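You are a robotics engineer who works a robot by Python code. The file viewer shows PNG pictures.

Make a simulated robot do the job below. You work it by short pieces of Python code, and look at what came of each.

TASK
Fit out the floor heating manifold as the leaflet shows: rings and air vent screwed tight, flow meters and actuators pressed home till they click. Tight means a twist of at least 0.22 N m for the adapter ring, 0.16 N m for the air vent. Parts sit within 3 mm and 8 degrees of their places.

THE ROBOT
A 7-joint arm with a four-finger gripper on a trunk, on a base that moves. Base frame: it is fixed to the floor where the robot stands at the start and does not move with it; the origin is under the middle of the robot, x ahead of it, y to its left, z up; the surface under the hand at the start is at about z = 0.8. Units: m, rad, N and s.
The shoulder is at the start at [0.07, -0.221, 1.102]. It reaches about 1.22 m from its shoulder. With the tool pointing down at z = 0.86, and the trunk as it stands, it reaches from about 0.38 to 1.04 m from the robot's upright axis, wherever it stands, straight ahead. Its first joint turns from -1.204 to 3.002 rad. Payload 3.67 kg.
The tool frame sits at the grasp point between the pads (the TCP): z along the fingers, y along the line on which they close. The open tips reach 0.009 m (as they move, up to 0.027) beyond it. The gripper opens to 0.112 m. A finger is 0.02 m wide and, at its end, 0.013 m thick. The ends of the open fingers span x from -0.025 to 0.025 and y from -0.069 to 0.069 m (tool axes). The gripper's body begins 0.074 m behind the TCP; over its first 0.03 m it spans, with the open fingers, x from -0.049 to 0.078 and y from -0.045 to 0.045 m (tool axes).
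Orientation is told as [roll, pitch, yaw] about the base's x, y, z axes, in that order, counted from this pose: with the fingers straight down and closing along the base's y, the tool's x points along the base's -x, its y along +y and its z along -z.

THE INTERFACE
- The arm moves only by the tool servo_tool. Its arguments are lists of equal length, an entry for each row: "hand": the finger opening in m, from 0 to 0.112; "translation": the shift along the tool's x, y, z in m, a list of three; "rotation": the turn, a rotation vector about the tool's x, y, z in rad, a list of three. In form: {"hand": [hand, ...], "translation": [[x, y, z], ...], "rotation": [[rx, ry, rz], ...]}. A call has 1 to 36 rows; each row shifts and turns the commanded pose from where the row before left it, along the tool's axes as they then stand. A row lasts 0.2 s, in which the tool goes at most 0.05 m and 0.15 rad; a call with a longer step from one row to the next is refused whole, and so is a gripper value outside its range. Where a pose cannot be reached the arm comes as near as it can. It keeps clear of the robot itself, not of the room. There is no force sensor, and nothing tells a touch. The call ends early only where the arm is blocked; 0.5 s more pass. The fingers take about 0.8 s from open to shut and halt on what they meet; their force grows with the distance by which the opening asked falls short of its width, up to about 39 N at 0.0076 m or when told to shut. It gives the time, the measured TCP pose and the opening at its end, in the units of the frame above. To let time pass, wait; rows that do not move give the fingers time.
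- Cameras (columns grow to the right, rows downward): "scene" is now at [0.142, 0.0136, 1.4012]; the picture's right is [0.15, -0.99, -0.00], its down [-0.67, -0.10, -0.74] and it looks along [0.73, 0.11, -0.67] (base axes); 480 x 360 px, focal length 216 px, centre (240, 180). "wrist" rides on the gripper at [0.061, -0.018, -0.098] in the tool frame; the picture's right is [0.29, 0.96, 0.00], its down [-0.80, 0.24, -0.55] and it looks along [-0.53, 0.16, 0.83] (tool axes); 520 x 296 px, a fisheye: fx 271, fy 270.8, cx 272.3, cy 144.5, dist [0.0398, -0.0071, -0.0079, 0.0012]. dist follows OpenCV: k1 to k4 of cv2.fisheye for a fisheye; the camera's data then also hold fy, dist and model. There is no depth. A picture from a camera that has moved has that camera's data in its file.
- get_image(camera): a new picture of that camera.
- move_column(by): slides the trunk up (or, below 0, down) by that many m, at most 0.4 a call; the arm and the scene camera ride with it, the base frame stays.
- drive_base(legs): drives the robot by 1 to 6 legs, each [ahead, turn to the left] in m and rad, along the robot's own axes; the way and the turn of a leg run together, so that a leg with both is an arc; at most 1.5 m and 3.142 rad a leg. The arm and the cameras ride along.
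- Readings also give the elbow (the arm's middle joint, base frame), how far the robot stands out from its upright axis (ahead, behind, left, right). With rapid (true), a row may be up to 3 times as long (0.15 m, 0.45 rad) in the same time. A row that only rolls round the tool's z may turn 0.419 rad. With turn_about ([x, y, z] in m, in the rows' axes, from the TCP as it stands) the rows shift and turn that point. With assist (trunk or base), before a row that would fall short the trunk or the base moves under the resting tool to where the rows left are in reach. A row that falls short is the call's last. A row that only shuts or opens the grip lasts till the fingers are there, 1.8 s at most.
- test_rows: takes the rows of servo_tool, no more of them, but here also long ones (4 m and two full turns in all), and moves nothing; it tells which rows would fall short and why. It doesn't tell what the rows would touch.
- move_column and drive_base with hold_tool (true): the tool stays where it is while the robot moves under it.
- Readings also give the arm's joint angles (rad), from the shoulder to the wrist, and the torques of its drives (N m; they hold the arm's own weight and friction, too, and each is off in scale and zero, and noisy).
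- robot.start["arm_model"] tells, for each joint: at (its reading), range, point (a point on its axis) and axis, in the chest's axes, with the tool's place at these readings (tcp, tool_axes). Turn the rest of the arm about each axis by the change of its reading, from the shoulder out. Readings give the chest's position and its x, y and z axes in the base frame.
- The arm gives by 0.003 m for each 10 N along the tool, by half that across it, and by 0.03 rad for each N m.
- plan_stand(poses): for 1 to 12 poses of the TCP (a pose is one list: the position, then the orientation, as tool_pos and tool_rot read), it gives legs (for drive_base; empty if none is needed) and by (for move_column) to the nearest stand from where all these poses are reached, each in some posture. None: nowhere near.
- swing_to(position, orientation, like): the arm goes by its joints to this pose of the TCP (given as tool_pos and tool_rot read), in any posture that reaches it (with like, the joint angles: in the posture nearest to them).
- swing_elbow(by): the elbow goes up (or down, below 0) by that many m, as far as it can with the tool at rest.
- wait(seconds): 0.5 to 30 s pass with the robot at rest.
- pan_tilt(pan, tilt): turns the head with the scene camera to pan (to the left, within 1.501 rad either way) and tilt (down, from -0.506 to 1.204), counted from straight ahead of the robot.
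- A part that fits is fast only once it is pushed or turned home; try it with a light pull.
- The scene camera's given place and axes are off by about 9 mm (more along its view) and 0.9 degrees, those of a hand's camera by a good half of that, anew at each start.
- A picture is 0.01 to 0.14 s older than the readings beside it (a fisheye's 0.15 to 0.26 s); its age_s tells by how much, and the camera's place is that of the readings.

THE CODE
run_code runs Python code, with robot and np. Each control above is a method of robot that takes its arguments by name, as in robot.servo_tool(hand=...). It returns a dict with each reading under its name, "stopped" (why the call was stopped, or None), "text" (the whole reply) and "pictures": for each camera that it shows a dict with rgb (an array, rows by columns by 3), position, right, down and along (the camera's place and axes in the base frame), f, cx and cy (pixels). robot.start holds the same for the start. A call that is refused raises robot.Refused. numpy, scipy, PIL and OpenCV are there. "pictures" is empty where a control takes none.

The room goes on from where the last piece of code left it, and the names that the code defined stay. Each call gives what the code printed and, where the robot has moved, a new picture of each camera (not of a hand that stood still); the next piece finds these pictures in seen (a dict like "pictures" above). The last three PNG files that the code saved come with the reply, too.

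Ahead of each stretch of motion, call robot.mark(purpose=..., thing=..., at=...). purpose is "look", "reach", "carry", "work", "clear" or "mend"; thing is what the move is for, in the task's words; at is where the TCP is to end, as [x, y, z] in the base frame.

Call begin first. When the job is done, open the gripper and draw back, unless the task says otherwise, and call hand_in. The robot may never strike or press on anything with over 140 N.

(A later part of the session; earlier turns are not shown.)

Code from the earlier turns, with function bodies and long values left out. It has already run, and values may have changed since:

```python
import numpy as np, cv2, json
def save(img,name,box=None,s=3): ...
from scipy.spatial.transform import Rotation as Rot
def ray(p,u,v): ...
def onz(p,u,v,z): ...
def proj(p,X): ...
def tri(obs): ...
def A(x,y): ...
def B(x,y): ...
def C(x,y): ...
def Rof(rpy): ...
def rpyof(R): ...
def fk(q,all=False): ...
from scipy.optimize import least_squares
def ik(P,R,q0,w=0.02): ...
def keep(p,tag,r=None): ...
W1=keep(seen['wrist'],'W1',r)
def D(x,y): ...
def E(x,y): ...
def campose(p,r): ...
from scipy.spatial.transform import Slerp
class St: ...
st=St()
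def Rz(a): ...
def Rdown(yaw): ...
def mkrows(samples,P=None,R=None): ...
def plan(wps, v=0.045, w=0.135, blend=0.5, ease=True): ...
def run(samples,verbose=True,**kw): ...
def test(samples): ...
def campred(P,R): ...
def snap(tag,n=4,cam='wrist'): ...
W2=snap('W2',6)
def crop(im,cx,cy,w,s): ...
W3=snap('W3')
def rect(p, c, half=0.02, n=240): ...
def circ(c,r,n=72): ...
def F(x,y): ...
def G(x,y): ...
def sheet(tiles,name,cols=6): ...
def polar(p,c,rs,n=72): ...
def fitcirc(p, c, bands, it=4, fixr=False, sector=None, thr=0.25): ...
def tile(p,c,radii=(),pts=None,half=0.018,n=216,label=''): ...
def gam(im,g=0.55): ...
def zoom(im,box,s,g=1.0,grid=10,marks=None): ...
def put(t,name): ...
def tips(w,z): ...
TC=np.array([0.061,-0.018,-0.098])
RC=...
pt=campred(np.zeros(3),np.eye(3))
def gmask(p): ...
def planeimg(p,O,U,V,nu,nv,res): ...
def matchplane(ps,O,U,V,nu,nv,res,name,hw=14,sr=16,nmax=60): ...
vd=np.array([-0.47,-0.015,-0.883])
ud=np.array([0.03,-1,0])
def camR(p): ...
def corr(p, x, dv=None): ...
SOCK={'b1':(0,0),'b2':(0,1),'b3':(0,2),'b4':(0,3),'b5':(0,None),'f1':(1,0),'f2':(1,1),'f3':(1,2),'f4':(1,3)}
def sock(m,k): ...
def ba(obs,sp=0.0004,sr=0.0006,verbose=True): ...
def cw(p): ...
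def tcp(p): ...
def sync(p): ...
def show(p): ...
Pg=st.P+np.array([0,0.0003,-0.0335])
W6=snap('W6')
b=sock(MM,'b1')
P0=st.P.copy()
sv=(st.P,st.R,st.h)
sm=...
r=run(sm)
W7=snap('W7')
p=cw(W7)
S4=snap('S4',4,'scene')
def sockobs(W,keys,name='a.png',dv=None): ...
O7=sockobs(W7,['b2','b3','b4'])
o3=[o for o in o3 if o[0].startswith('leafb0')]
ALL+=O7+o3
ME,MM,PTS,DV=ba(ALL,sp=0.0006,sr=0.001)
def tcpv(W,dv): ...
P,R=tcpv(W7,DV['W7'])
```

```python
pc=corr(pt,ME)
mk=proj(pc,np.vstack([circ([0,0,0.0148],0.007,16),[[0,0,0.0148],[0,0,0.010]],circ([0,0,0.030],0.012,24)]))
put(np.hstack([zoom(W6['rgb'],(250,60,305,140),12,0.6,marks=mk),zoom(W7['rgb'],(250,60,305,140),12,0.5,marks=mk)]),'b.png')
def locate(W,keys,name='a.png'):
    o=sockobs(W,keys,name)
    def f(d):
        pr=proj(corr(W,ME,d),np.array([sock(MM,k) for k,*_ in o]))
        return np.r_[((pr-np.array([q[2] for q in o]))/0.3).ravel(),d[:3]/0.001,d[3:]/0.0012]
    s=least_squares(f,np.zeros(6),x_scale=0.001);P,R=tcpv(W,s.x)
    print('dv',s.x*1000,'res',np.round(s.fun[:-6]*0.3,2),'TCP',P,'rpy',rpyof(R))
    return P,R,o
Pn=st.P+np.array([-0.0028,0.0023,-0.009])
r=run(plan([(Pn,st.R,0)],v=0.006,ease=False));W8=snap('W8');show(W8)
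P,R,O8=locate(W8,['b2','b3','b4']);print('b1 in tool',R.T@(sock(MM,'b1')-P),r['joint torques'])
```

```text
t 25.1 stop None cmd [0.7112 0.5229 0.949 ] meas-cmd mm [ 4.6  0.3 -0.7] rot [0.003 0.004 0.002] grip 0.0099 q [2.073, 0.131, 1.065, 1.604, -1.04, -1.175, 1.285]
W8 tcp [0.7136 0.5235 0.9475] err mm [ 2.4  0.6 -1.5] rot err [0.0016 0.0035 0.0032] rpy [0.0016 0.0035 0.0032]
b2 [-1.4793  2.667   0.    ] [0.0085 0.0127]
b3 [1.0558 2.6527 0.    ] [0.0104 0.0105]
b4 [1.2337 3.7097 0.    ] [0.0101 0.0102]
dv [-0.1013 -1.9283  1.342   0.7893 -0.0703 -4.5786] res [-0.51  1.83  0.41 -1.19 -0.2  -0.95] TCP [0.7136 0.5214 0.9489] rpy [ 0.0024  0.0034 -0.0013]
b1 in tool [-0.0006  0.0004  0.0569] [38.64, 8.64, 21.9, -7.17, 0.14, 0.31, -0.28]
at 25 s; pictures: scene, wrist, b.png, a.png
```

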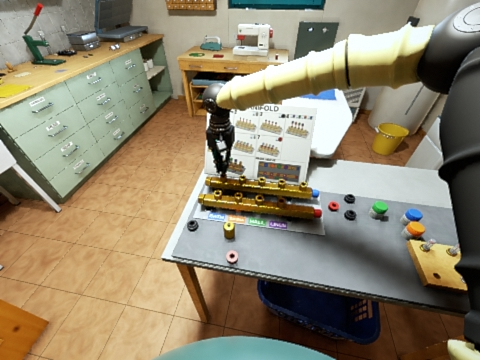

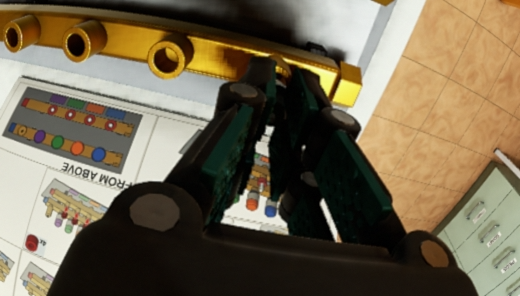

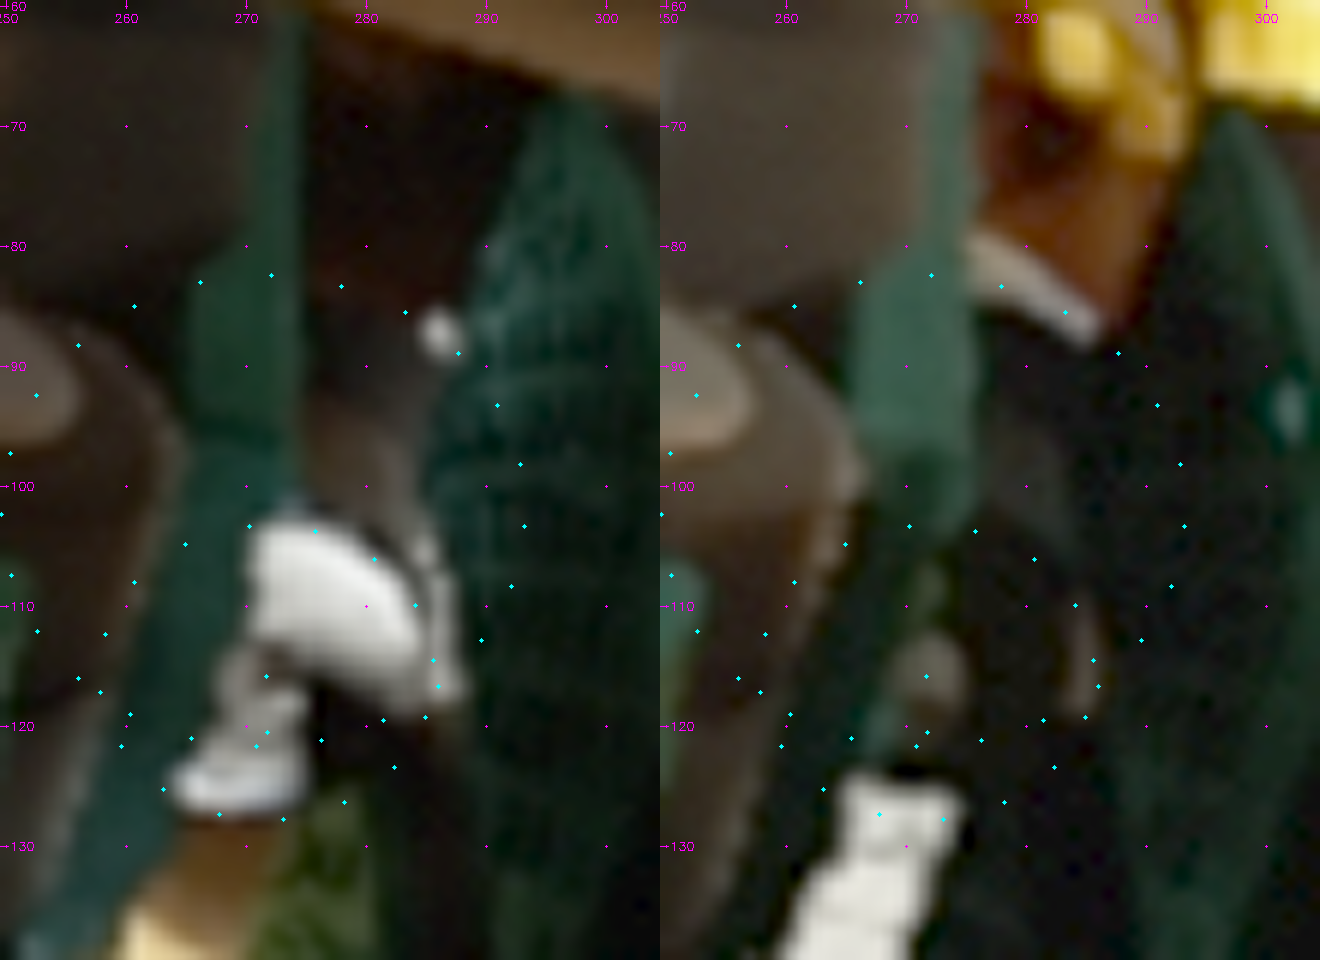

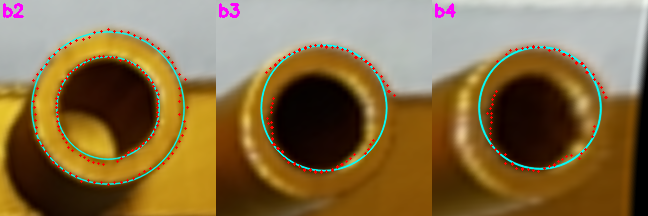

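```python
def hough(p,c,bands,rng=0.005,res=0.00025):
    c=np.array(c,float);half=max(b[0] for b in bands)+rng+0.002;n=int(2*half/res);res=2*half/n
    im=cv2.GaussianBlur(rect(p,c,half,n).astype(np.float32),(0,0),1.5)
    gx=cv2.Sobel(im,cv2.CV_32F,1,0)/8;gy=cv2.Sobel(im,cv2.CV_32F,0,1)/8
    m=int(rng/res);acc=np.zeros((2*m+1,2*m+1));c0=n//2
    for r0,hw,sg in bands:
        for a in np.arange(48)*2*np.pi/48:
            x=int(round(c0+r0/res*np.cos(a)));y=int(round(c0+r0/res*np.sin(a)))
            g=gx[y-m:y+m+1,x-m:x+m+1]*np.cos(a)+gy[y-m:y+m+1,x-m:x+m+1]*np.sin(a)
            g=np.linalg.norm(g,axis=2) if sg==0 else np.maximum(sg*g.sum(2)/np.sqrt(3),0)
            acc+=np.sqrt(np.minimum(g,25))
    j,i=np.unravel_index(cv2.GaussianBlur(acc,(0,0),1).argmax(),acc.shape)
    return c+[-(j-m)*res,-(i-m)*res,0]
SB=[(0.0083,0.0011,1),(0.0127,0.0011,0)]
def findc(p,c,bands,rng=0.005,**k): return fitcirc(p,hough(p,c,bands,rng),bands,**k)
def sockobs(W,keys,name='a.png',dv=None):
    p=corr(W,ME,dv);o=[];tiles=[]
    for k in keys:
        c,R_,pts=findc(p,sock(MM,k),SB)
        tiles.append(tile(p,c,R_,pts,label=k));print(k,(c-sock(MM,k))*1000,R_);o.append((k,W,proj(p,c)[0],1.0))
    if name: sheet(tiles,name,len(tiles))
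    return o
P,R,O8=locate(W8,['b2','b3','b4']);print('b1 in tool',R.T@(sock(MM,'b1')-P))
P,R,O7=locate(W7,['b2','b3','b4'],'b.png');print('b1 in tool',R.T@(sock(MM,'b1')-P))
```

```text
b2 [-1.4074  2.638   0.    ] [0.0085 0.0128]
b3 [-1.414   3.6588  0.    ] [0.0081 0.0128]
b4 [-1.3092  4.8372  0.    ] [0.0079 0.0129]
dv [ 0.4892 -1.8129  2.1108 -0.8363 -0.3102 -0.3794] res [-0.01  0.08 -0.05  0.05 -0.15 -0.11] TCP [0.7141 0.5216 0.9496] rpy [0.0007 0.0032 0.0028]
b1 in tool [-0.0001  0.0003  0.0576]
b2 [-0.2687  1.0322  0.    ] [0.0087 0.0128]
b3 [-0.2007  0.7457  0.    ] [0.0083 0.013 ]
b4 [-0.3788  0.7063  0.    ] [0.0081 0.013 ]
dv [ 0.3382 -0.9894 -0.2756 -0.1485 -0.0575  0.1303] res [-0.14 -0.02  0.09 -0.08  0.03  0.12] TCP [0.717  0.5195 0.9567] rpy [0.0015 0.0031 0.0005]
b1 in tool [0.0028 0.0024 0.0647]
at 25 s; pictures: a.png, b.png
```

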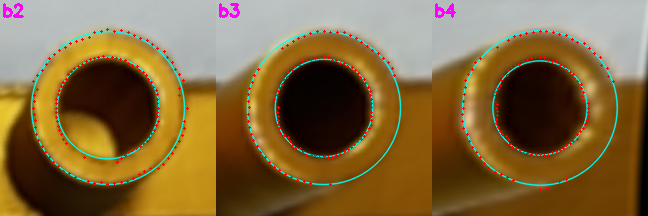

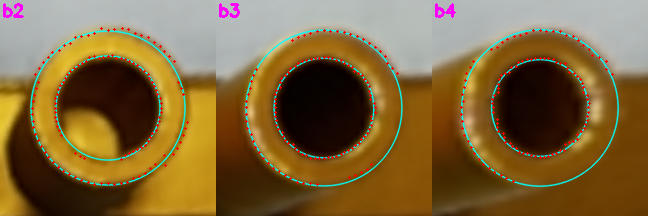

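```python
def jac(r):
    q=np.array(r['joint angles']);P,R,pts,axs=fk(q,True);Cx=np.array(r['chest axes']).T
    return np.vstack([Cx@np.cross(axs,P-pts).T,Cx@axs.T])
def force(r,r0):
    # force that the tool exerts, from the change of the torques of the 4 big joints
    J=jac(r);dt=np.array(r['joint torques'])-np.array(r0['joint torques'])
    F=np.linalg.lstsq(J[:3,:4].T,dt[:4],rcond=None)[0]
    return np.round(F,1),np.round(dt,2)
r0=st.r
Pn=st.P+np.array([0,0.0003,-0.024])
r=run(plan([(Pn,st.R,0)],v=0.007,ease=False));W9=snap('W9');show(W9);print(force(r,r0))
P,R,O9=locate(W9,['b2','b3','b4']);print('b1 in tool',R.T@(sock(MM,'b1')-P),r['joint torques'])
put(zoom(W9['rgb'],(200,30,350,150),8,0.6),'b.png')
```

```text
t 26.4 stop None cmd [0.7112 0.5232 0.925 ] meas-cmd mm [ 2.2 -0.4 -1.6] rot [0.001 0.002 0.002] grip 0.0099 q [2.053, 0.122, 1.049, 1.609, -1.059, -1.148, 1.297]
W9 tcp [0.7123 0.5228 0.9233] err mm [ 1.1 -0.4 -1.7] rot err [0.0002 0.0038 0.0019] rpy [0.0002 0.0038 0.0019]
(array([-1.5,  3.8, -1.1]), array([-0.07, -3.38,  0.56,  0.94,  0.27,  0.21,  0.17]))
b2 [-0.8658  0.4118  0.    ] [0.0085 0.013 ]
b3 [-0.8869  0.5594  0.    ] [0.0082 0.013 ]
Traceback (most recent call last):
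  File "code24", line 6, in locate
    o=sockobs(W,keys,name)
  File "code25", line 20, in sockobs
    c,R_,pts=findc(p,sock(MM,k),SB)
             ~~~~~^^^^^^^^^^^^^^^^^
  File "code25", line 16, in findc
    def findc(p,c,bands,rng=0.005,**k): return fitcirc(p,hough(p,c,bands,rng),bands,**k)
                                               ~~~~~~~^^^^^^^^^^^^^^^^^^^^^^^^^^^^^^^^^^
  File "code13", line 25, in fitcirc
    pts=np.array(pts);J=pts[:,2].astype(int)
                        ~~~^^^^^
IndexError: too many indices for array: array is 1-dimensional, but 2 were indexed
at 26 s; pictures: scene, wrist
```

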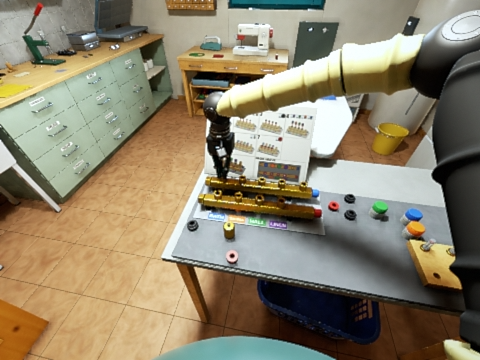

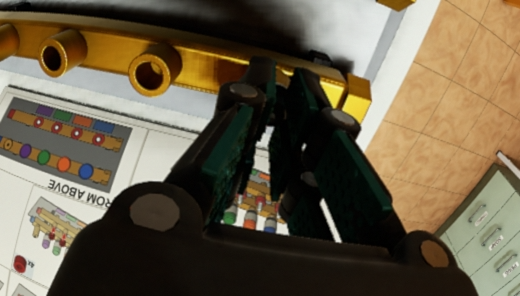

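```python
P,R,O9=locate(W9,['b2','b3']);print('b1 in tool',R.T@(sock(MM,'b1')-P),r['joint torques'])
put(np.hstack([zoom(W8['rgb'],(250,60,305,140),12,0.5,marks=mk),zoom(W9['rgb'],(250,60,305,140),12,0.5,marks=mk)]),'b.png')
```

```text
b2 [-0.8658  0.4118  0.    ] [0.0085 0.013 ]
b3 [-0.8869  0.5594  0.    ] [0.0082 0.013 ]
dv [ 0.6789 -0.267   0.3133 -0.0805 -0.1626  0.0753] res [-0.03  0.01  0.01  0.03] TCP [0.713  0.5226 0.9236] rpy [0.0001 0.0037 0.0019]
b1 in tool [-0.0012 -0.0006  0.0316] [38.57, 5.26, 22.46, -6.23, 0.41, 0.52, -0.11]
at 26 s; pictures: a.png, b.png
```

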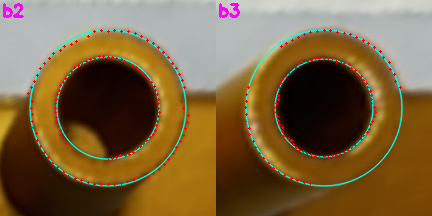

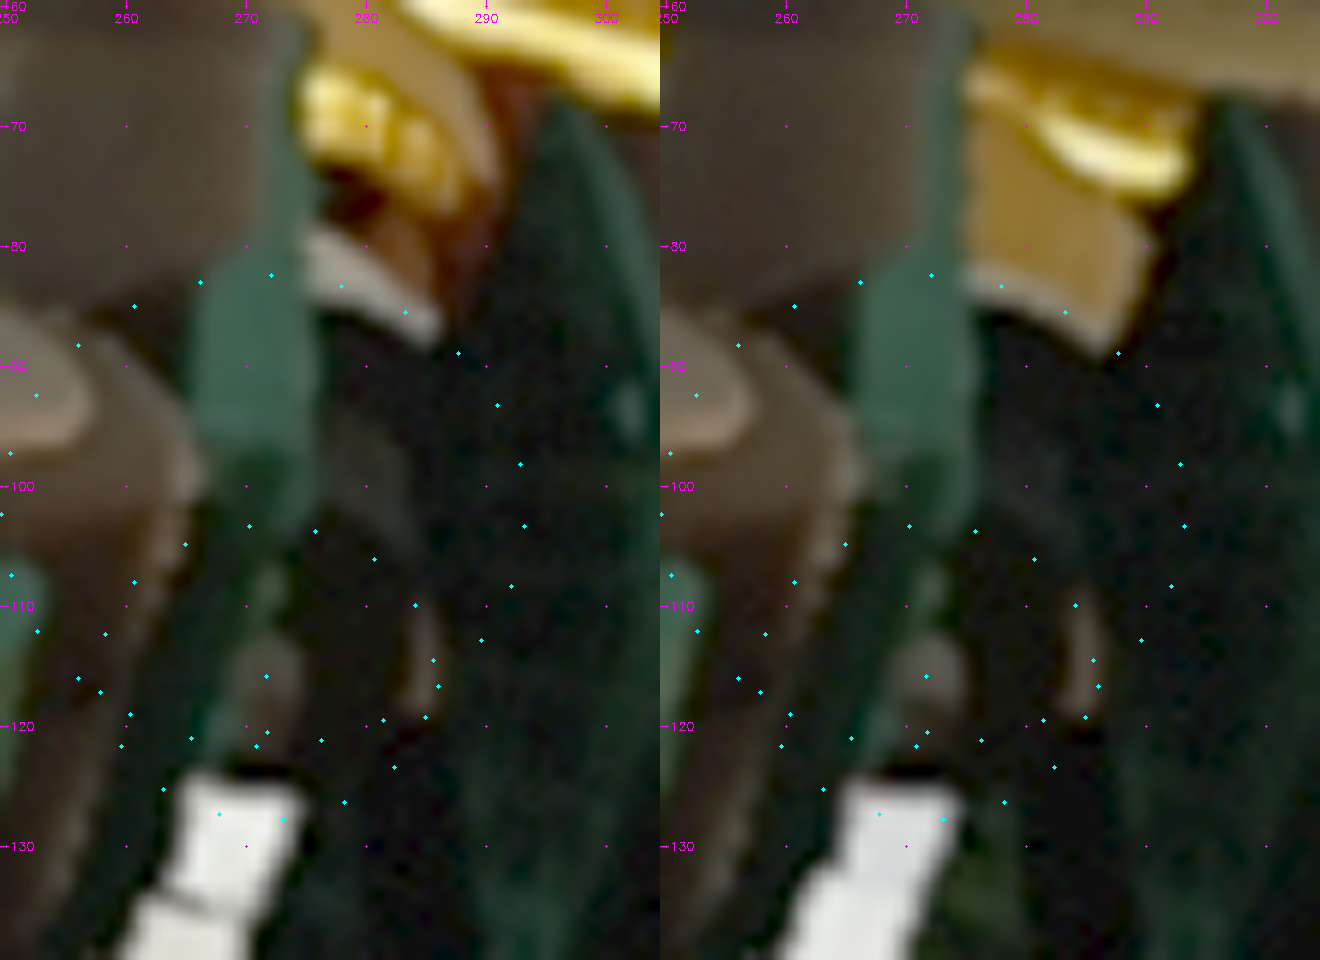

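```python
robot.mark(purpose="work",thing="valve insert",at=[0.714,0.522,0.921])
r0=st.r
r=run([(st.P+[0.0005,-0.0003,-0.003],st.R,0)]);W10=snap('W10');show(W10);print(force(r,r0))
P,R,O=locate(W10,['b2','b3'],None);print('b1 in tool',R.T@(sock(MM,'b1')-P),r['joint torques'])
put(np.hstack([zoom(W9['rgb'],(250,60,305,140),12,0.5,marks=mk),zoom(W10['rgb'],(250,60,305,140),12,0.5,marks=mk)]),'b.png')
```

```text
t 26.9 stop None cmd [0.7117 0.5229 0.922 ] meas-cmd mm [ 1.4 -0.5  1.2] rot [0.001 0.002 0.002] grip 0.0099 q [2.053, 0.124, 1.047, 1.611, -1.059, -1.145, 1.297]
W10 tcp [0.7119 0.5225 0.923 ] err mm [ 0.2 -0.5  1. ] rot err [0.0014 0.0033 0.0023] rpy [0.0014 0.0033 0.0023]
(array([ 3.5, -1. , -5.9]), array([-2.89,  0.44, -3.79, -0.47, -0.17, -0.25, -0.22]))
b2 [-1.107   0.0625  0.    ] [0.0085 0.013 ]
b3 [-1.1442  0.1238  0.    ] [0.0082 0.013 ]
dv [ 0.97    0.0201  0.189  -0.0049 -0.2079  0.1602] res [-0.03  0.    0.03  0.05] TCP [0.7129 0.5225 0.9232] rpy [0.0014 0.0031 0.0024]
b1 in tool [-0.0012 -0.0006  0.0312] [35.68, 5.7, 18.67, -6.7, 0.24, 0.27, -0.33]
at 27 s; pictures: scene, wrist, b.png
```

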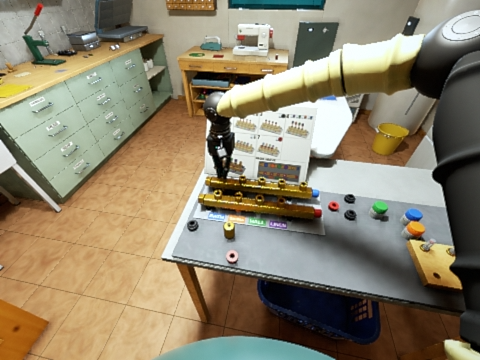

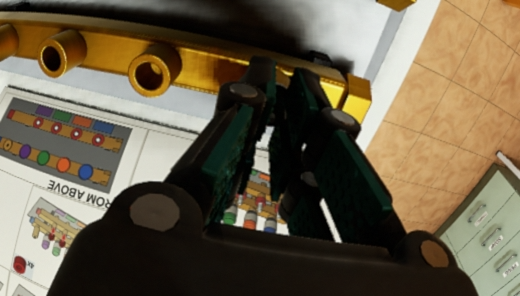

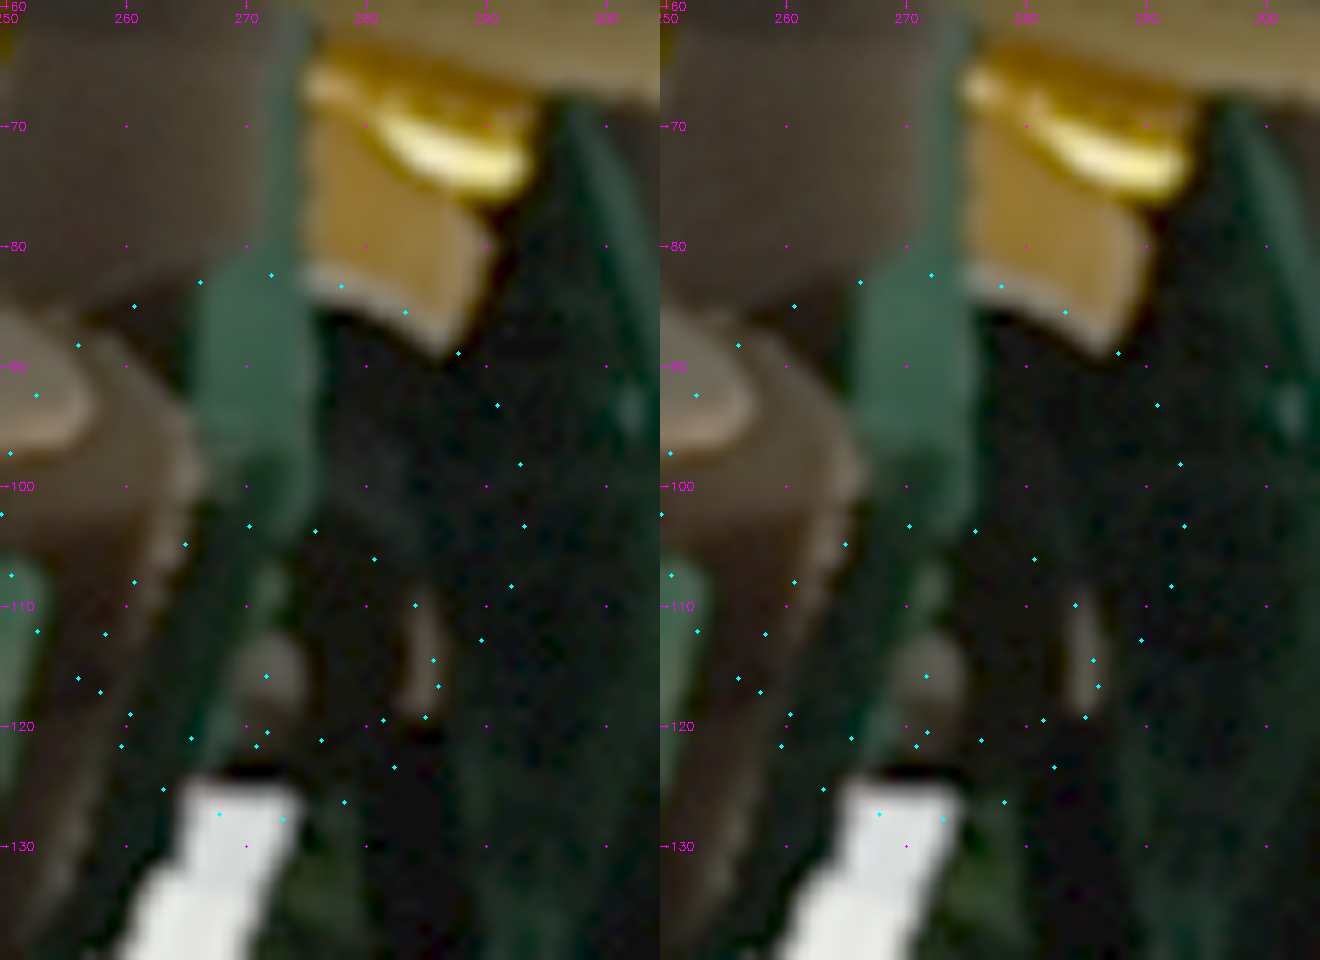

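```python
st.P=st.P+[0.0018,0,-0.0005];st.R=Rot.from_rotvec([0.001,0.0025,0.0018]).as_matrix()@st.R
def chain(*segs):
    # segs: functions that give samples from the state the one before left
    sv=(st.P,st.R,st.h);out=[]
    for s in segs:
        sm=s();out+=sm;st.P,st.R,st.h=sm[-1]
    st.P,st.R,st.h=sv;return out
def line(d,h=None,v=0.02,R=None): return lambda: plan([(st.P+np.array(d,float),st.R if R is None else R,st.h if h is None else h)],v=v,ease=False)
def grip(h): return lambda: [(st.P,st.R,h)]
def path(wps,**k): return lambda: plan(wps,**k)
def fused(W):
    P,R=tcp(W);P=(P+W['tool_pos']+W['cP'])/3
    R=Rot.from_matrix([R,Rof(W['tool_rot'])]).mean([2,1]).as_matrix()
    Rc=R@RC;return corr(dict(W,position=P+R@TC,right=Rc[:,0],down=Rc[:,1],along=Rc[:,2]),ME),P,R
D0=Rdown(0)
def release_to(target,h_open,h_end,purpose_thing,up=0.03,zc=0.985,Rt=D0,via=None):
    robot.mark(purpose="clear",thing=purpose_thing[0],at=(st.P+[0,0,up]).tolist())
    t=np.array(target);P0=st.P.copy()
    return t,P0
INS={1:[0.4905,-0.1137],2:[0.490,-0.1838],3:[0.4895,-0.2539],4:[0.489,-0.324]}
def leave_to(tgt,hopen,hend,thing,zc,R=D0,up=0.03,verbose=True):
    P0=st.P.copy();t=np.array(tgt,float);d=(t-P0)*[1,1,0];L=np.linalg.norm(d);u=d/L;k=min(0.06,L/3)
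    a=P0+u*k;a[2]=zc;b=t-u*k;b[2]=max(zc,t[2]) if L<0.3 else max(t[2]+0.045,zc-0.03)
    robot.mark(purpose="reach",thing=thing,at=t.tolist())
    sm=chain(grip(hopen),path([(P0+[0,0,up],st.R,hopen),(a,st.R,hopen),(b,R,hend),(t,R,hend)]))
    return sm
robot.mark(purpose="clear",thing="valve insert",at=(st.P+[0,0,0.03]).tolist())
run(chain(grip(0.034)),verbose=False)
def goto(tgt,hend,thing,zc,R=D0,up=0.035,zb=None,purpose="reach",at=None,pre=()):
    t=np.array(tgt,float)
    def seg():
        P0=st.P.copy();d=(t-P0)*[1,1,0];L=np.linalg.norm(d);u=d/L;k=min(0.06,L/3)
        a=P0+u*k;a[2]=zc;b=t-u*k;b[2]=zc if zb is None else zb
        f=k/L;Rs=Slerp([0,1],Rot.from_matrix([st.R,R]))
        return plan(([(P0+[0,0,up],st.R,st.h)] if up>0 else [])+[(a,Rs(f).as_matrix(),st.h),(b,Rs(1-f).as_matrix(),hend),(t,R,hend)])
    robot.mark(purpose=purpose,thing=thing,at=(t if at is None else np.array(at)).tolist())
    sm=chain(*pre,seg);txt=robot.test_rows(**mkrows(sm))['text']
    if 'every row' not in txt: print(txt);raise Exception('reach')
    return run(sm)
r=goto(INS[2]+[0.897],0.036,"valve insert",0.985,zb=0.95,at=INS[2]+[0.863])
W11=snap('W11');print(r['elbow'])
def findins(W,k):
    p,P,R=fused(W)
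    c,R_,pts=findc(p,INS[k]+[0.833],[(0.0125,0.0011,0)],fixr=False)
    c2,R2,pts2=findc(p,list(c[:2])+[0.848],[(0.0068,0.0009,0)],rng=0.002)
    sheet([tile(p,c,R_,pts,n=300),tile(p,c2,R2,pts2,n=300)],'a.png',2)
    print('flange',c,R_,'top',c2,R2,'TCP',P);return (c+c2)/2-P
d=findins(W11,2);print(d)
```

```text
t 32.3 stop None cmd [ 0.49   -0.1838  0.897 ] meas-cmd mm [-2.6 -1.5 -0.1] rot [-0.    -0.001 -0.004] grip 0.0356 q [2.503, 1.838, 0.812, 2.262, -1.639, -1.824, 0.56]
[0.0762, -0.3997, 0.999]
flange [ 0.4929 -0.183   0.833 ] [0.0126] top [ 0.4916 -0.183   0.848 ] [0.0066] TCP [ 0.4887 -0.1848  0.8968]
[ 0.0035  0.0018 -0.0563]
at 32 s; pictures: scene, wrist, a.png
```

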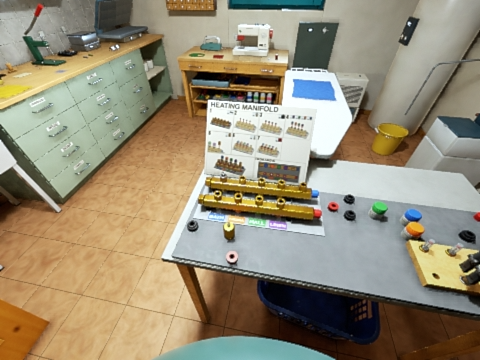

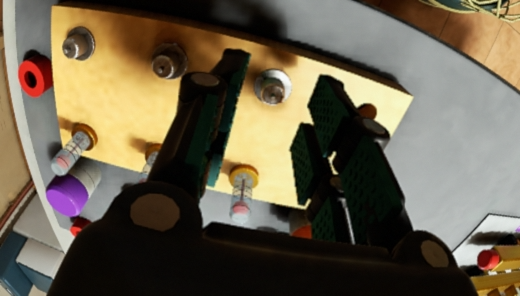

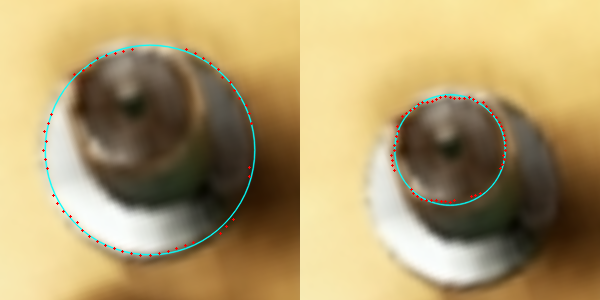

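```python
def pick(dxy,dz,hpre,hclose=0.0,v=0.02):
    P0=st.P.copy();Pg=P0+[dxy[0],dxy[1],dz]
    sm=plan([(P0+[dxy[0],dxy[1],dz*0.5],st.R,hpre),(Pg,st.R,hpre)],v=v,ease=False,blend=0.2)+[(Pg,st.R,hpre),(Pg,st.R,hclose)]
    return run(sm)
r=pick([0.0032,0.0017],-0.0335,0.028);W12=snap('W12',2)
assert 0.008<r['grip_width']<0.012
b=sock(MM,'b2')
r=goto([b[0],b[1],0.951],0,"valve insert",0.98,up=0.035,purpose="carry",at=[b[0],b[1],0.922],pre=[line([0,0,0.025],v=0.013)])
W13=snap('W13')
P,R,O=locate(W13,['b3','b4','b5']);print('in tool',R.T@(b-P),'base',b-P)
put(np.hstack([zoom(W13['rgb'],(250,60,305,140),10,0.5,marks=mk),zoom(W13['rgb'],(310,60,410,140),10,0.7,marks=proj(cw(W13),circ(sock(MM,'b1'),0.0125,24)))]),'b.png')
```

```text
t 33.6 stop None cmd [ 0.4932 -0.1821  0.8635] meas-cmd mm [ 0.1 -1.9  0.3] rot [ 0.     0.003 -0.003] grip 0.0104 q [2.47, 1.834, 0.763, 2.255, -1.684, -1.758, 0.557]
t 38.2 stop None cmd [0.7155 0.4519 0.951 ] meas-cmd mm [-0.8 -1.4  1.1] rot [ 0.001 -0.002 -0.003] grip 0.0104 q [2.084, 0.265, 1.065, 1.709, -1.094, -1.19, 1.278]
b3 [-0.0392  0.5607  0.    ] [0.0085 0.013 ]
b4 [0.0596 0.9381 0.    ] [0.0082 0.013 ]
b5 [0.1544 1.3378 0.    ] [0.008 0.013]
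dv [-0.2877 -0.315   0.7157 -0.174   0.0016 -0.411 ] res [ 0.03  0.11 -0.04 -0.02 -0.07 -0.11] TCP [0.7147 0.4511 0.952 ] rpy [-0.0001 -0.0004 -0.0031]
in tool [-0.0008  0.0008  0.06  ] base [ 0.0008  0.0008 -0.06  ]
at 38 s; pictures: scene, wrist, a.png, b.png
```

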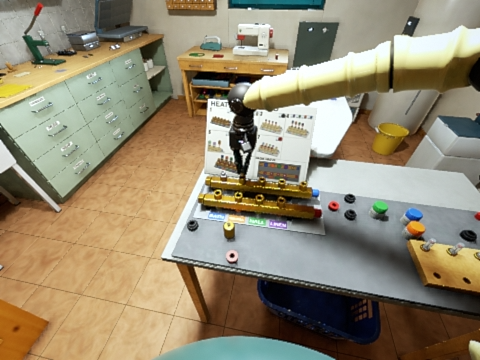

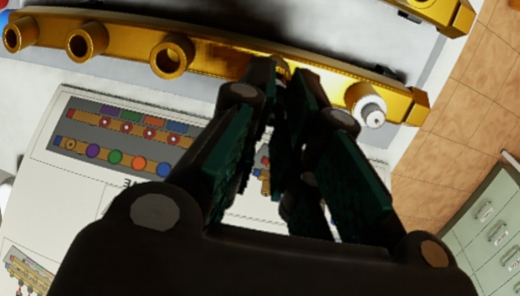

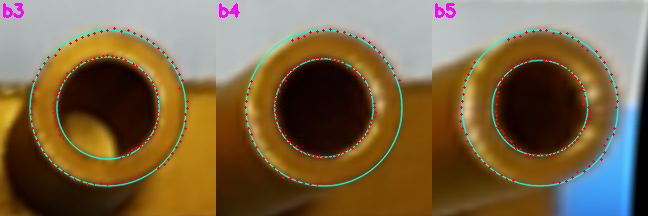

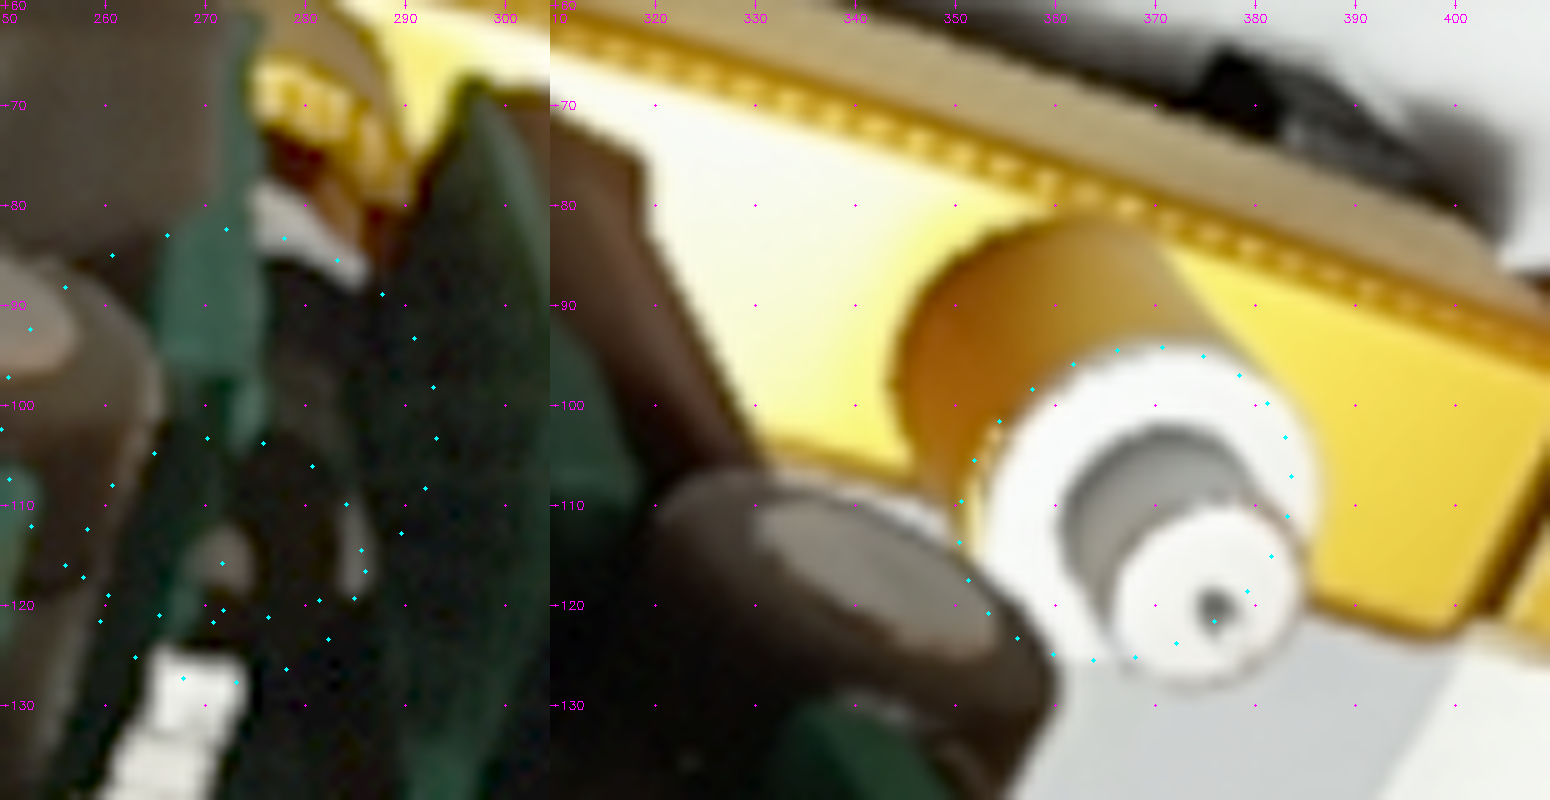

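```python
def lower(dxy,dz,first=0.006,v=0.009):
    P0=st.P.copy()
    return run(plan([(P0+[dxy[0],dxy[1],-first],st.R,st.h),(P0+[dxy[0],dxy[1],dz],st.R,st.h)],v=v,ease=False,blend=0))
r0=st.r
r=lower([0.0008,0.0006],-0.030);W14=snap('W14');print(force(r,r0))
P,R,O=locate(W14,['b3','b4'],None);print('in tool',R.T@(b-P))
put(np.hstack([zoom(W10['rgb'],(250,60,305,140),10,0.5,marks=mk),zoom(W14['rgb'],(250,60,305,140),10,0.5,marks=mk)]),'b.png')
```

```text
t 39.3 stop None cmd [0.7163 0.4525 0.921 ] meas-cmd mm [ 1.  -0.6  2.1] rot [ 0.001 -0.001 -0.005] grip 0.0104 q [2.053, 0.258, 1.047, 1.712, -1.126, -1.157, 1.292]
(array([-0.9, -5.5,  1.1]), array([ 0.95,  1.96, -2.33,  0.24, -0.42, -0.12,  0.01]))
b3 [-1.514   1.6926  0.    ] [0.0082 0.0127]
b4 [-1.5087  3.3711  0.    ] [0.008  0.0128]
dv [ 0.3067 -0.7903  2.4654 -0.6338 -0.2904 -0.18  ] res [ 0.16  0.1  -0.31 -0.06] TCP [0.7159 0.4511 0.9257] rpy [ 0.0001 -0.0014 -0.0039]
in tool [0.0005 0.0008 0.0336]
at 39 s; pictures: scene, wrist, b.png
```

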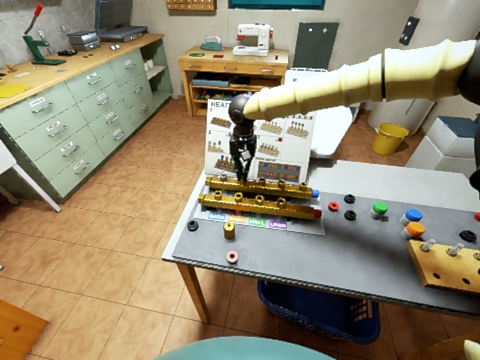

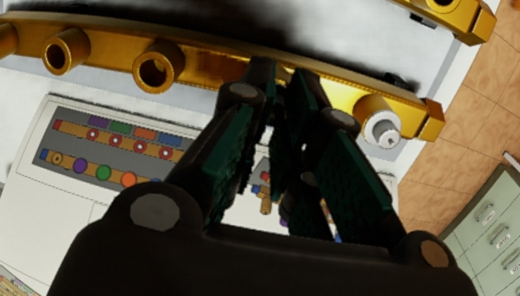

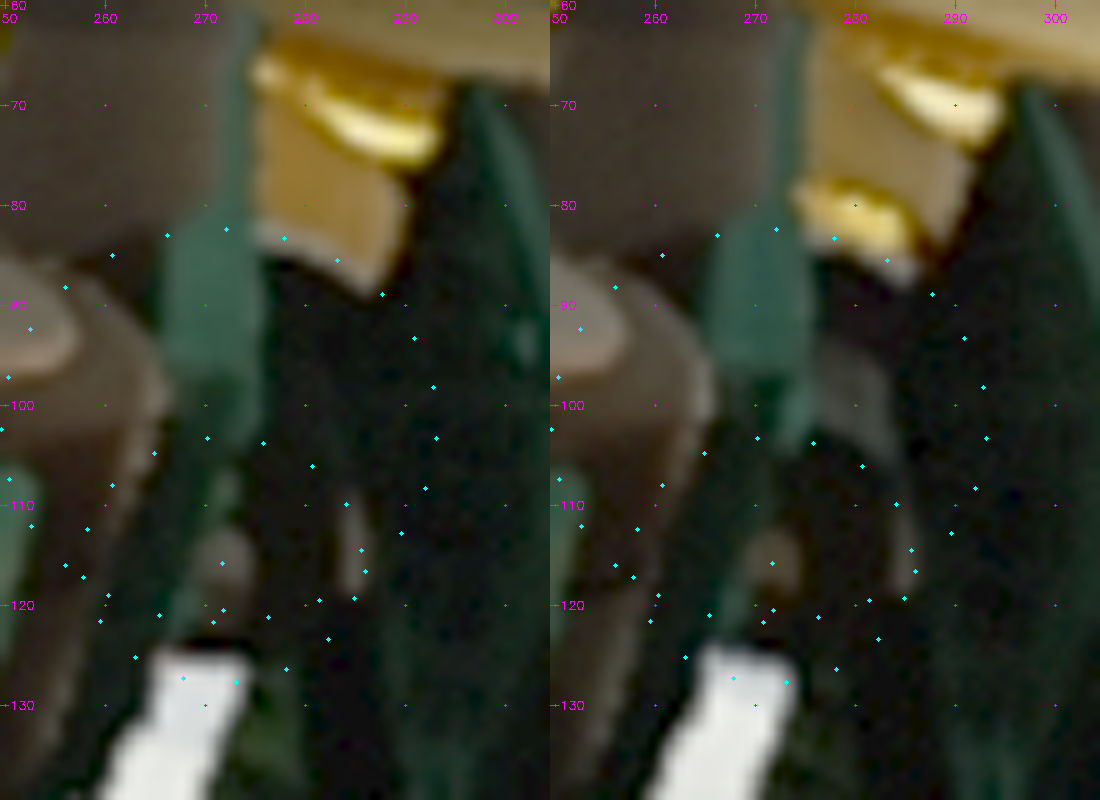

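```python
import time
print(W14['age_s'])
for i in range(2):
    time.sleep(0.3)
    Wx=snap('W14b',2);print(Wx['age_s'],Wx['position'],W14['position'])
    P,R,O=locate(Wx,['b3','b4'],None);print('in tool',R.T@(b-P))
put(np.hstack([zoom(W14['rgb'],(250,60,305,140),10,0.5,marks=mk),zoom(Wx['rgb'],(250,60,305,140),10,0.5,marks=mk)]),'b.png')
```

```text
0.171
0.171 [0.6544 0.4341 1.0211] [0.6544 0.4341 1.0211]
b3 [-1.4936  1.6938  0.    ] [0.0082 0.0127]
b4 [-1.4917  3.3742  0.    ] [0.008  0.0128]
dv [ 0.2883 -0.7921  2.465  -0.6367 -0.2868 -0.1784] res [ 0.16  0.1  -0.31 -0.06] TCP [0.7159 0.4511 0.9257] rpy [ 0.0001 -0.0014 -0.0039]
in tool [0.0005 0.0008 0.0336]
0.171 [0.6544 0.4341 1.0211] [0.6544 0.4341 1.0211]
b3 [-1.5075  1.6942  0.    ] [0.0083 0.0127]
b4 [-1.5064  3.3609  0.    ] [0.008  0.0128]
dv [ 0.3093 -0.797   2.4488 -0.6332 -0.2894 -0.174 ] res [ 0.16  0.1  -0.31 -0.05] TCP [0.7159 0.4511 0.9256] rpy [ 0.0001 -0.0014 -0.0039]
in tool [0.0005 0.0008 0.0336]
at 39 s; pictures: b.png
```

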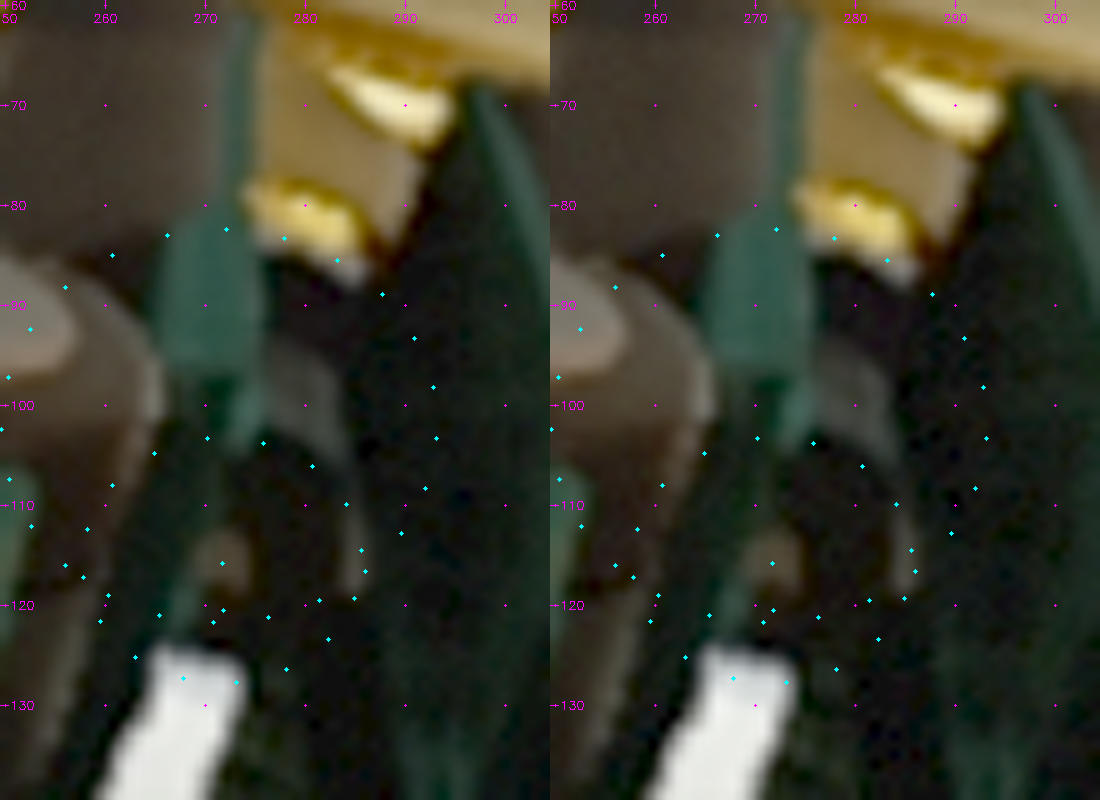

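```python
_run=run
def run(samples,verbose=True,rest=True,**kw):
    samples=list(samples)
    if rest: samples=samples+[samples[-1]]
    return _run(samples,verbose,**kw)
robot.mark(purpose="clear",thing="valve insert",at=(st.P+[0,0,0.03]).tolist())
run(chain(grip(0.034)),rest=False)
Wx=snap('W15',2);P,R,O=locate(Wx,['b3','b4'],None);print('in tool',R.T@(b-P))
put(zoom(Wx['rgb'],(230,50,330,150),9,0.6,marks=mk),'b.png')
r=goto(INS[3]+[0.897],0.036,"valve insert",0.985,zb=0.95,at=INS[3]+[0.863])
W16=snap('W16');print(r['elbow'])
def findins(W,k):
    p,P,R=fused(W)
    c,R_,pts=findc(p,INS[k]+[0.835],[(0.0125,0.0011,0)],fixr=False)
    c2,R2,pts2=findc(p,list(c[:2])+[0.847],[(0.0068,0.0009,0)],rng=0.002)
    sheet([tile(p,c,R_,pts,n=300),tile(p,c2,R2,pts2,n=300)],'a.png',2)
    print('flange',c,R_,'top',c2,R2,'TCP',P);return (c+c2)/2-P
d=findins(W16,3);print(d)
```

```text
t 40.0 stop None cmd [0.7163 0.4525 0.921 ] meas-cmd mm [-0.2 -0.8  1.3] rot [ 0.003 -0.002 -0.005] grip 0.0343 q [2.051, 0.258, 1.045, 1.712, -1.127, -1.155, 1.292]
b3 [-2.7914  0.7261  0.    ] [0.0084 0.0129]
b4 [-2.6629  1.3771  0.    ] [0.0081 0.0129]
dv [ 2.0544 -0.2473  1.2027 -0.113  -0.5076  0.0085] res [-0.03  0.17 -0.02 -0.07] TCP [0.7169 0.4511 0.9226] rpy [ 0.0011 -0.0013 -0.0035]
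in tool [0.0015 0.0008 0.0306]
t 44.5 stop None cmd [ 0.4895 -0.2539  0.897 ] meas-cmd mm [-3.2 -0.5 -0.6] rot [-0.003 -0.007 -0.002] grip 0.0355 q [2.429, 1.892, 0.937, 2.168, -1.672, -1.862, 0.394]
[0.0477, -0.393, 0.9824]
flange [ 0.4917 -0.2528  0.835 ] [0.0125] top [ 0.4918 -0.2523  0.847 ] [0.0067] TCP [ 0.4875 -0.2539  0.8966]
[ 0.0042  0.0013 -0.0556]
at 44 s; pictures: scene, wrist, b.png, a.png
```

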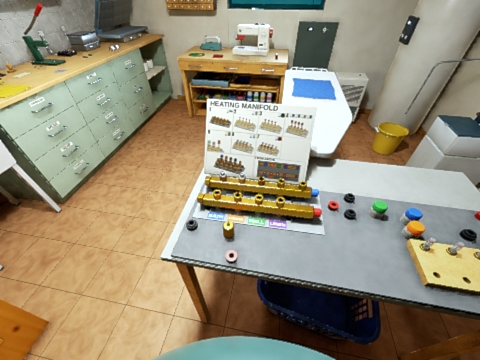

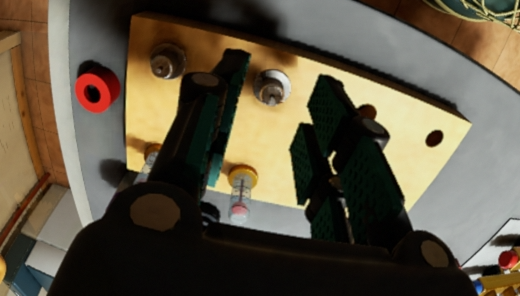

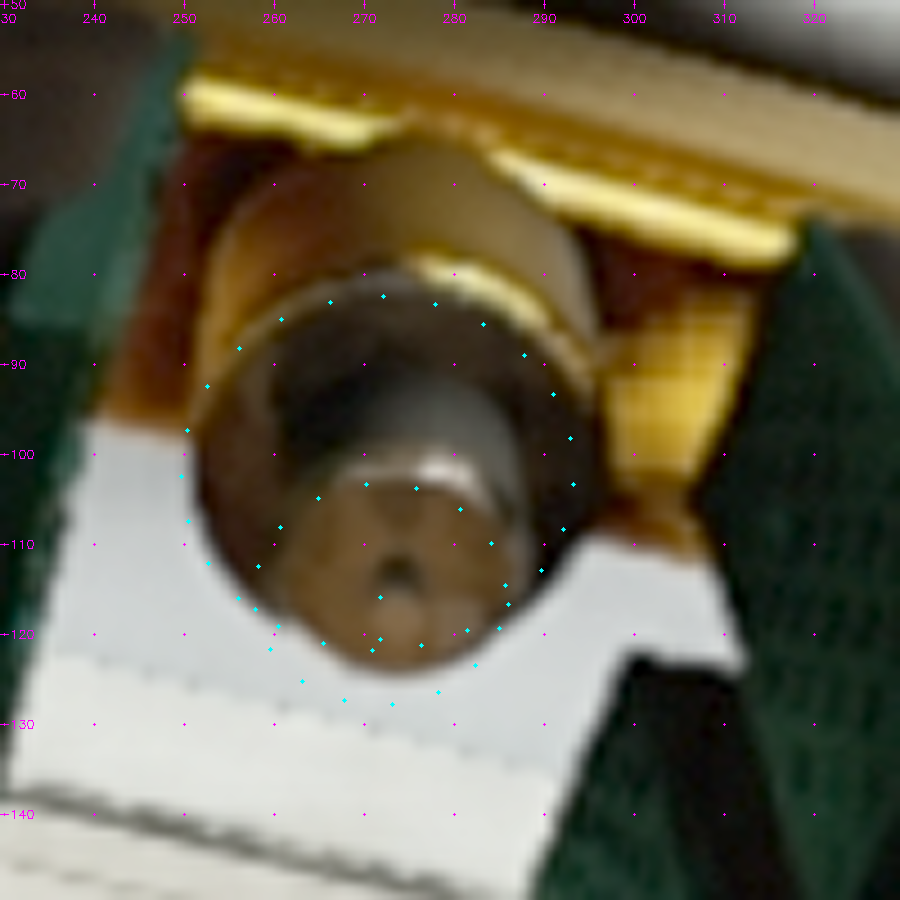

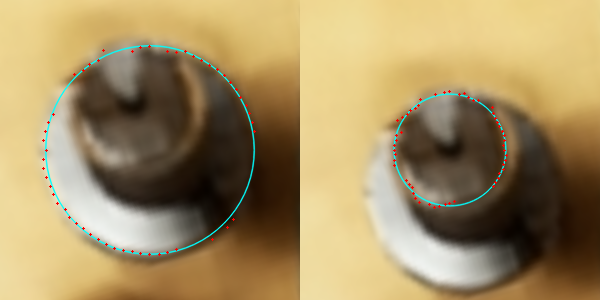

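```python
def pick(dxy,dz,hpre,hclose=0.0,v=0.02):
    P0=st.P.copy();Pg=P0+[dxy[0],dxy[1],dz]
    sm=plan([(P0+[dxy[0],dxy[1],dz*0.5],st.R,hpre),(Pg,st.R,hpre)],v=v,ease=False,blend=0.2)+[(Pg,st.R,hpre),(Pg,st.R,hclose)]
    return run(sm,rest=False)
r=pick([0.0032,0.0013],-0.0335,0.028);W17=snap('W17',2)
assert 0.008<r['grip_width']<0.012
b=sock(MM,'b3')
r=goto([b[0],b[1],0.951],0,"valve insert",0.98,up=0.035,purpose="carry",at=[b[0],b[1],0.922],pre=[line([0,0,0.025],v=0.013)])
W18=snap('W18')
P,R,O=locate(W18,['b4','b5']);print('in tool',R.T@(b-P),'base',b-P)
put(np.hstack([zoom(W18['rgb'],(250,60,305,140),10,0.5,marks=mk),zoom(W18['rgb'],(310,60,410,140),10,0.7,marks=proj(cw(W18),circ(sock(MM,'b2'),0.0125,24)))]),'b.png')
```

```text
t 45.8 stop None cmd [ 0.4927 -0.2526  0.8635] meas-cmd mm [-0.8 -1.3  0.2] rot [-0.002  0.002 -0.001] grip 0.0104 q [2.344, 1.881, 0.918, 2.154, -1.702, -1.77, 0.387]
t 50.6 stop None cmd [0.717  0.3818 0.951 ] meas-cmd mm [-0.3 -1.1  0.8] rot [-0.002 -0.     0.001] grip 0.0101 q [2.046, 0.415, 1.11, 1.791, -1.187, -1.25, 1.264]
b4 [0.8378 0.6354 0.    ] [0.0086 0.013 ]
b5 [1.0467 0.0945 0.    ] [0.0082 0.0131]
dv [-0.5864 -0.7403 -0.6606  0.0703  0.2032 -0.3103] res [-0.15  0.06  0.14 -0.13] TCP [0.716  0.3815 0.9505] rpy [-0.0006 -0.0032  0.0009]
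in tool [-0.0008  0.0003  0.0585] base [ 0.001   0.0003 -0.0585]
at 51 s; pictures: scene, wrist, a.png, b.png
```

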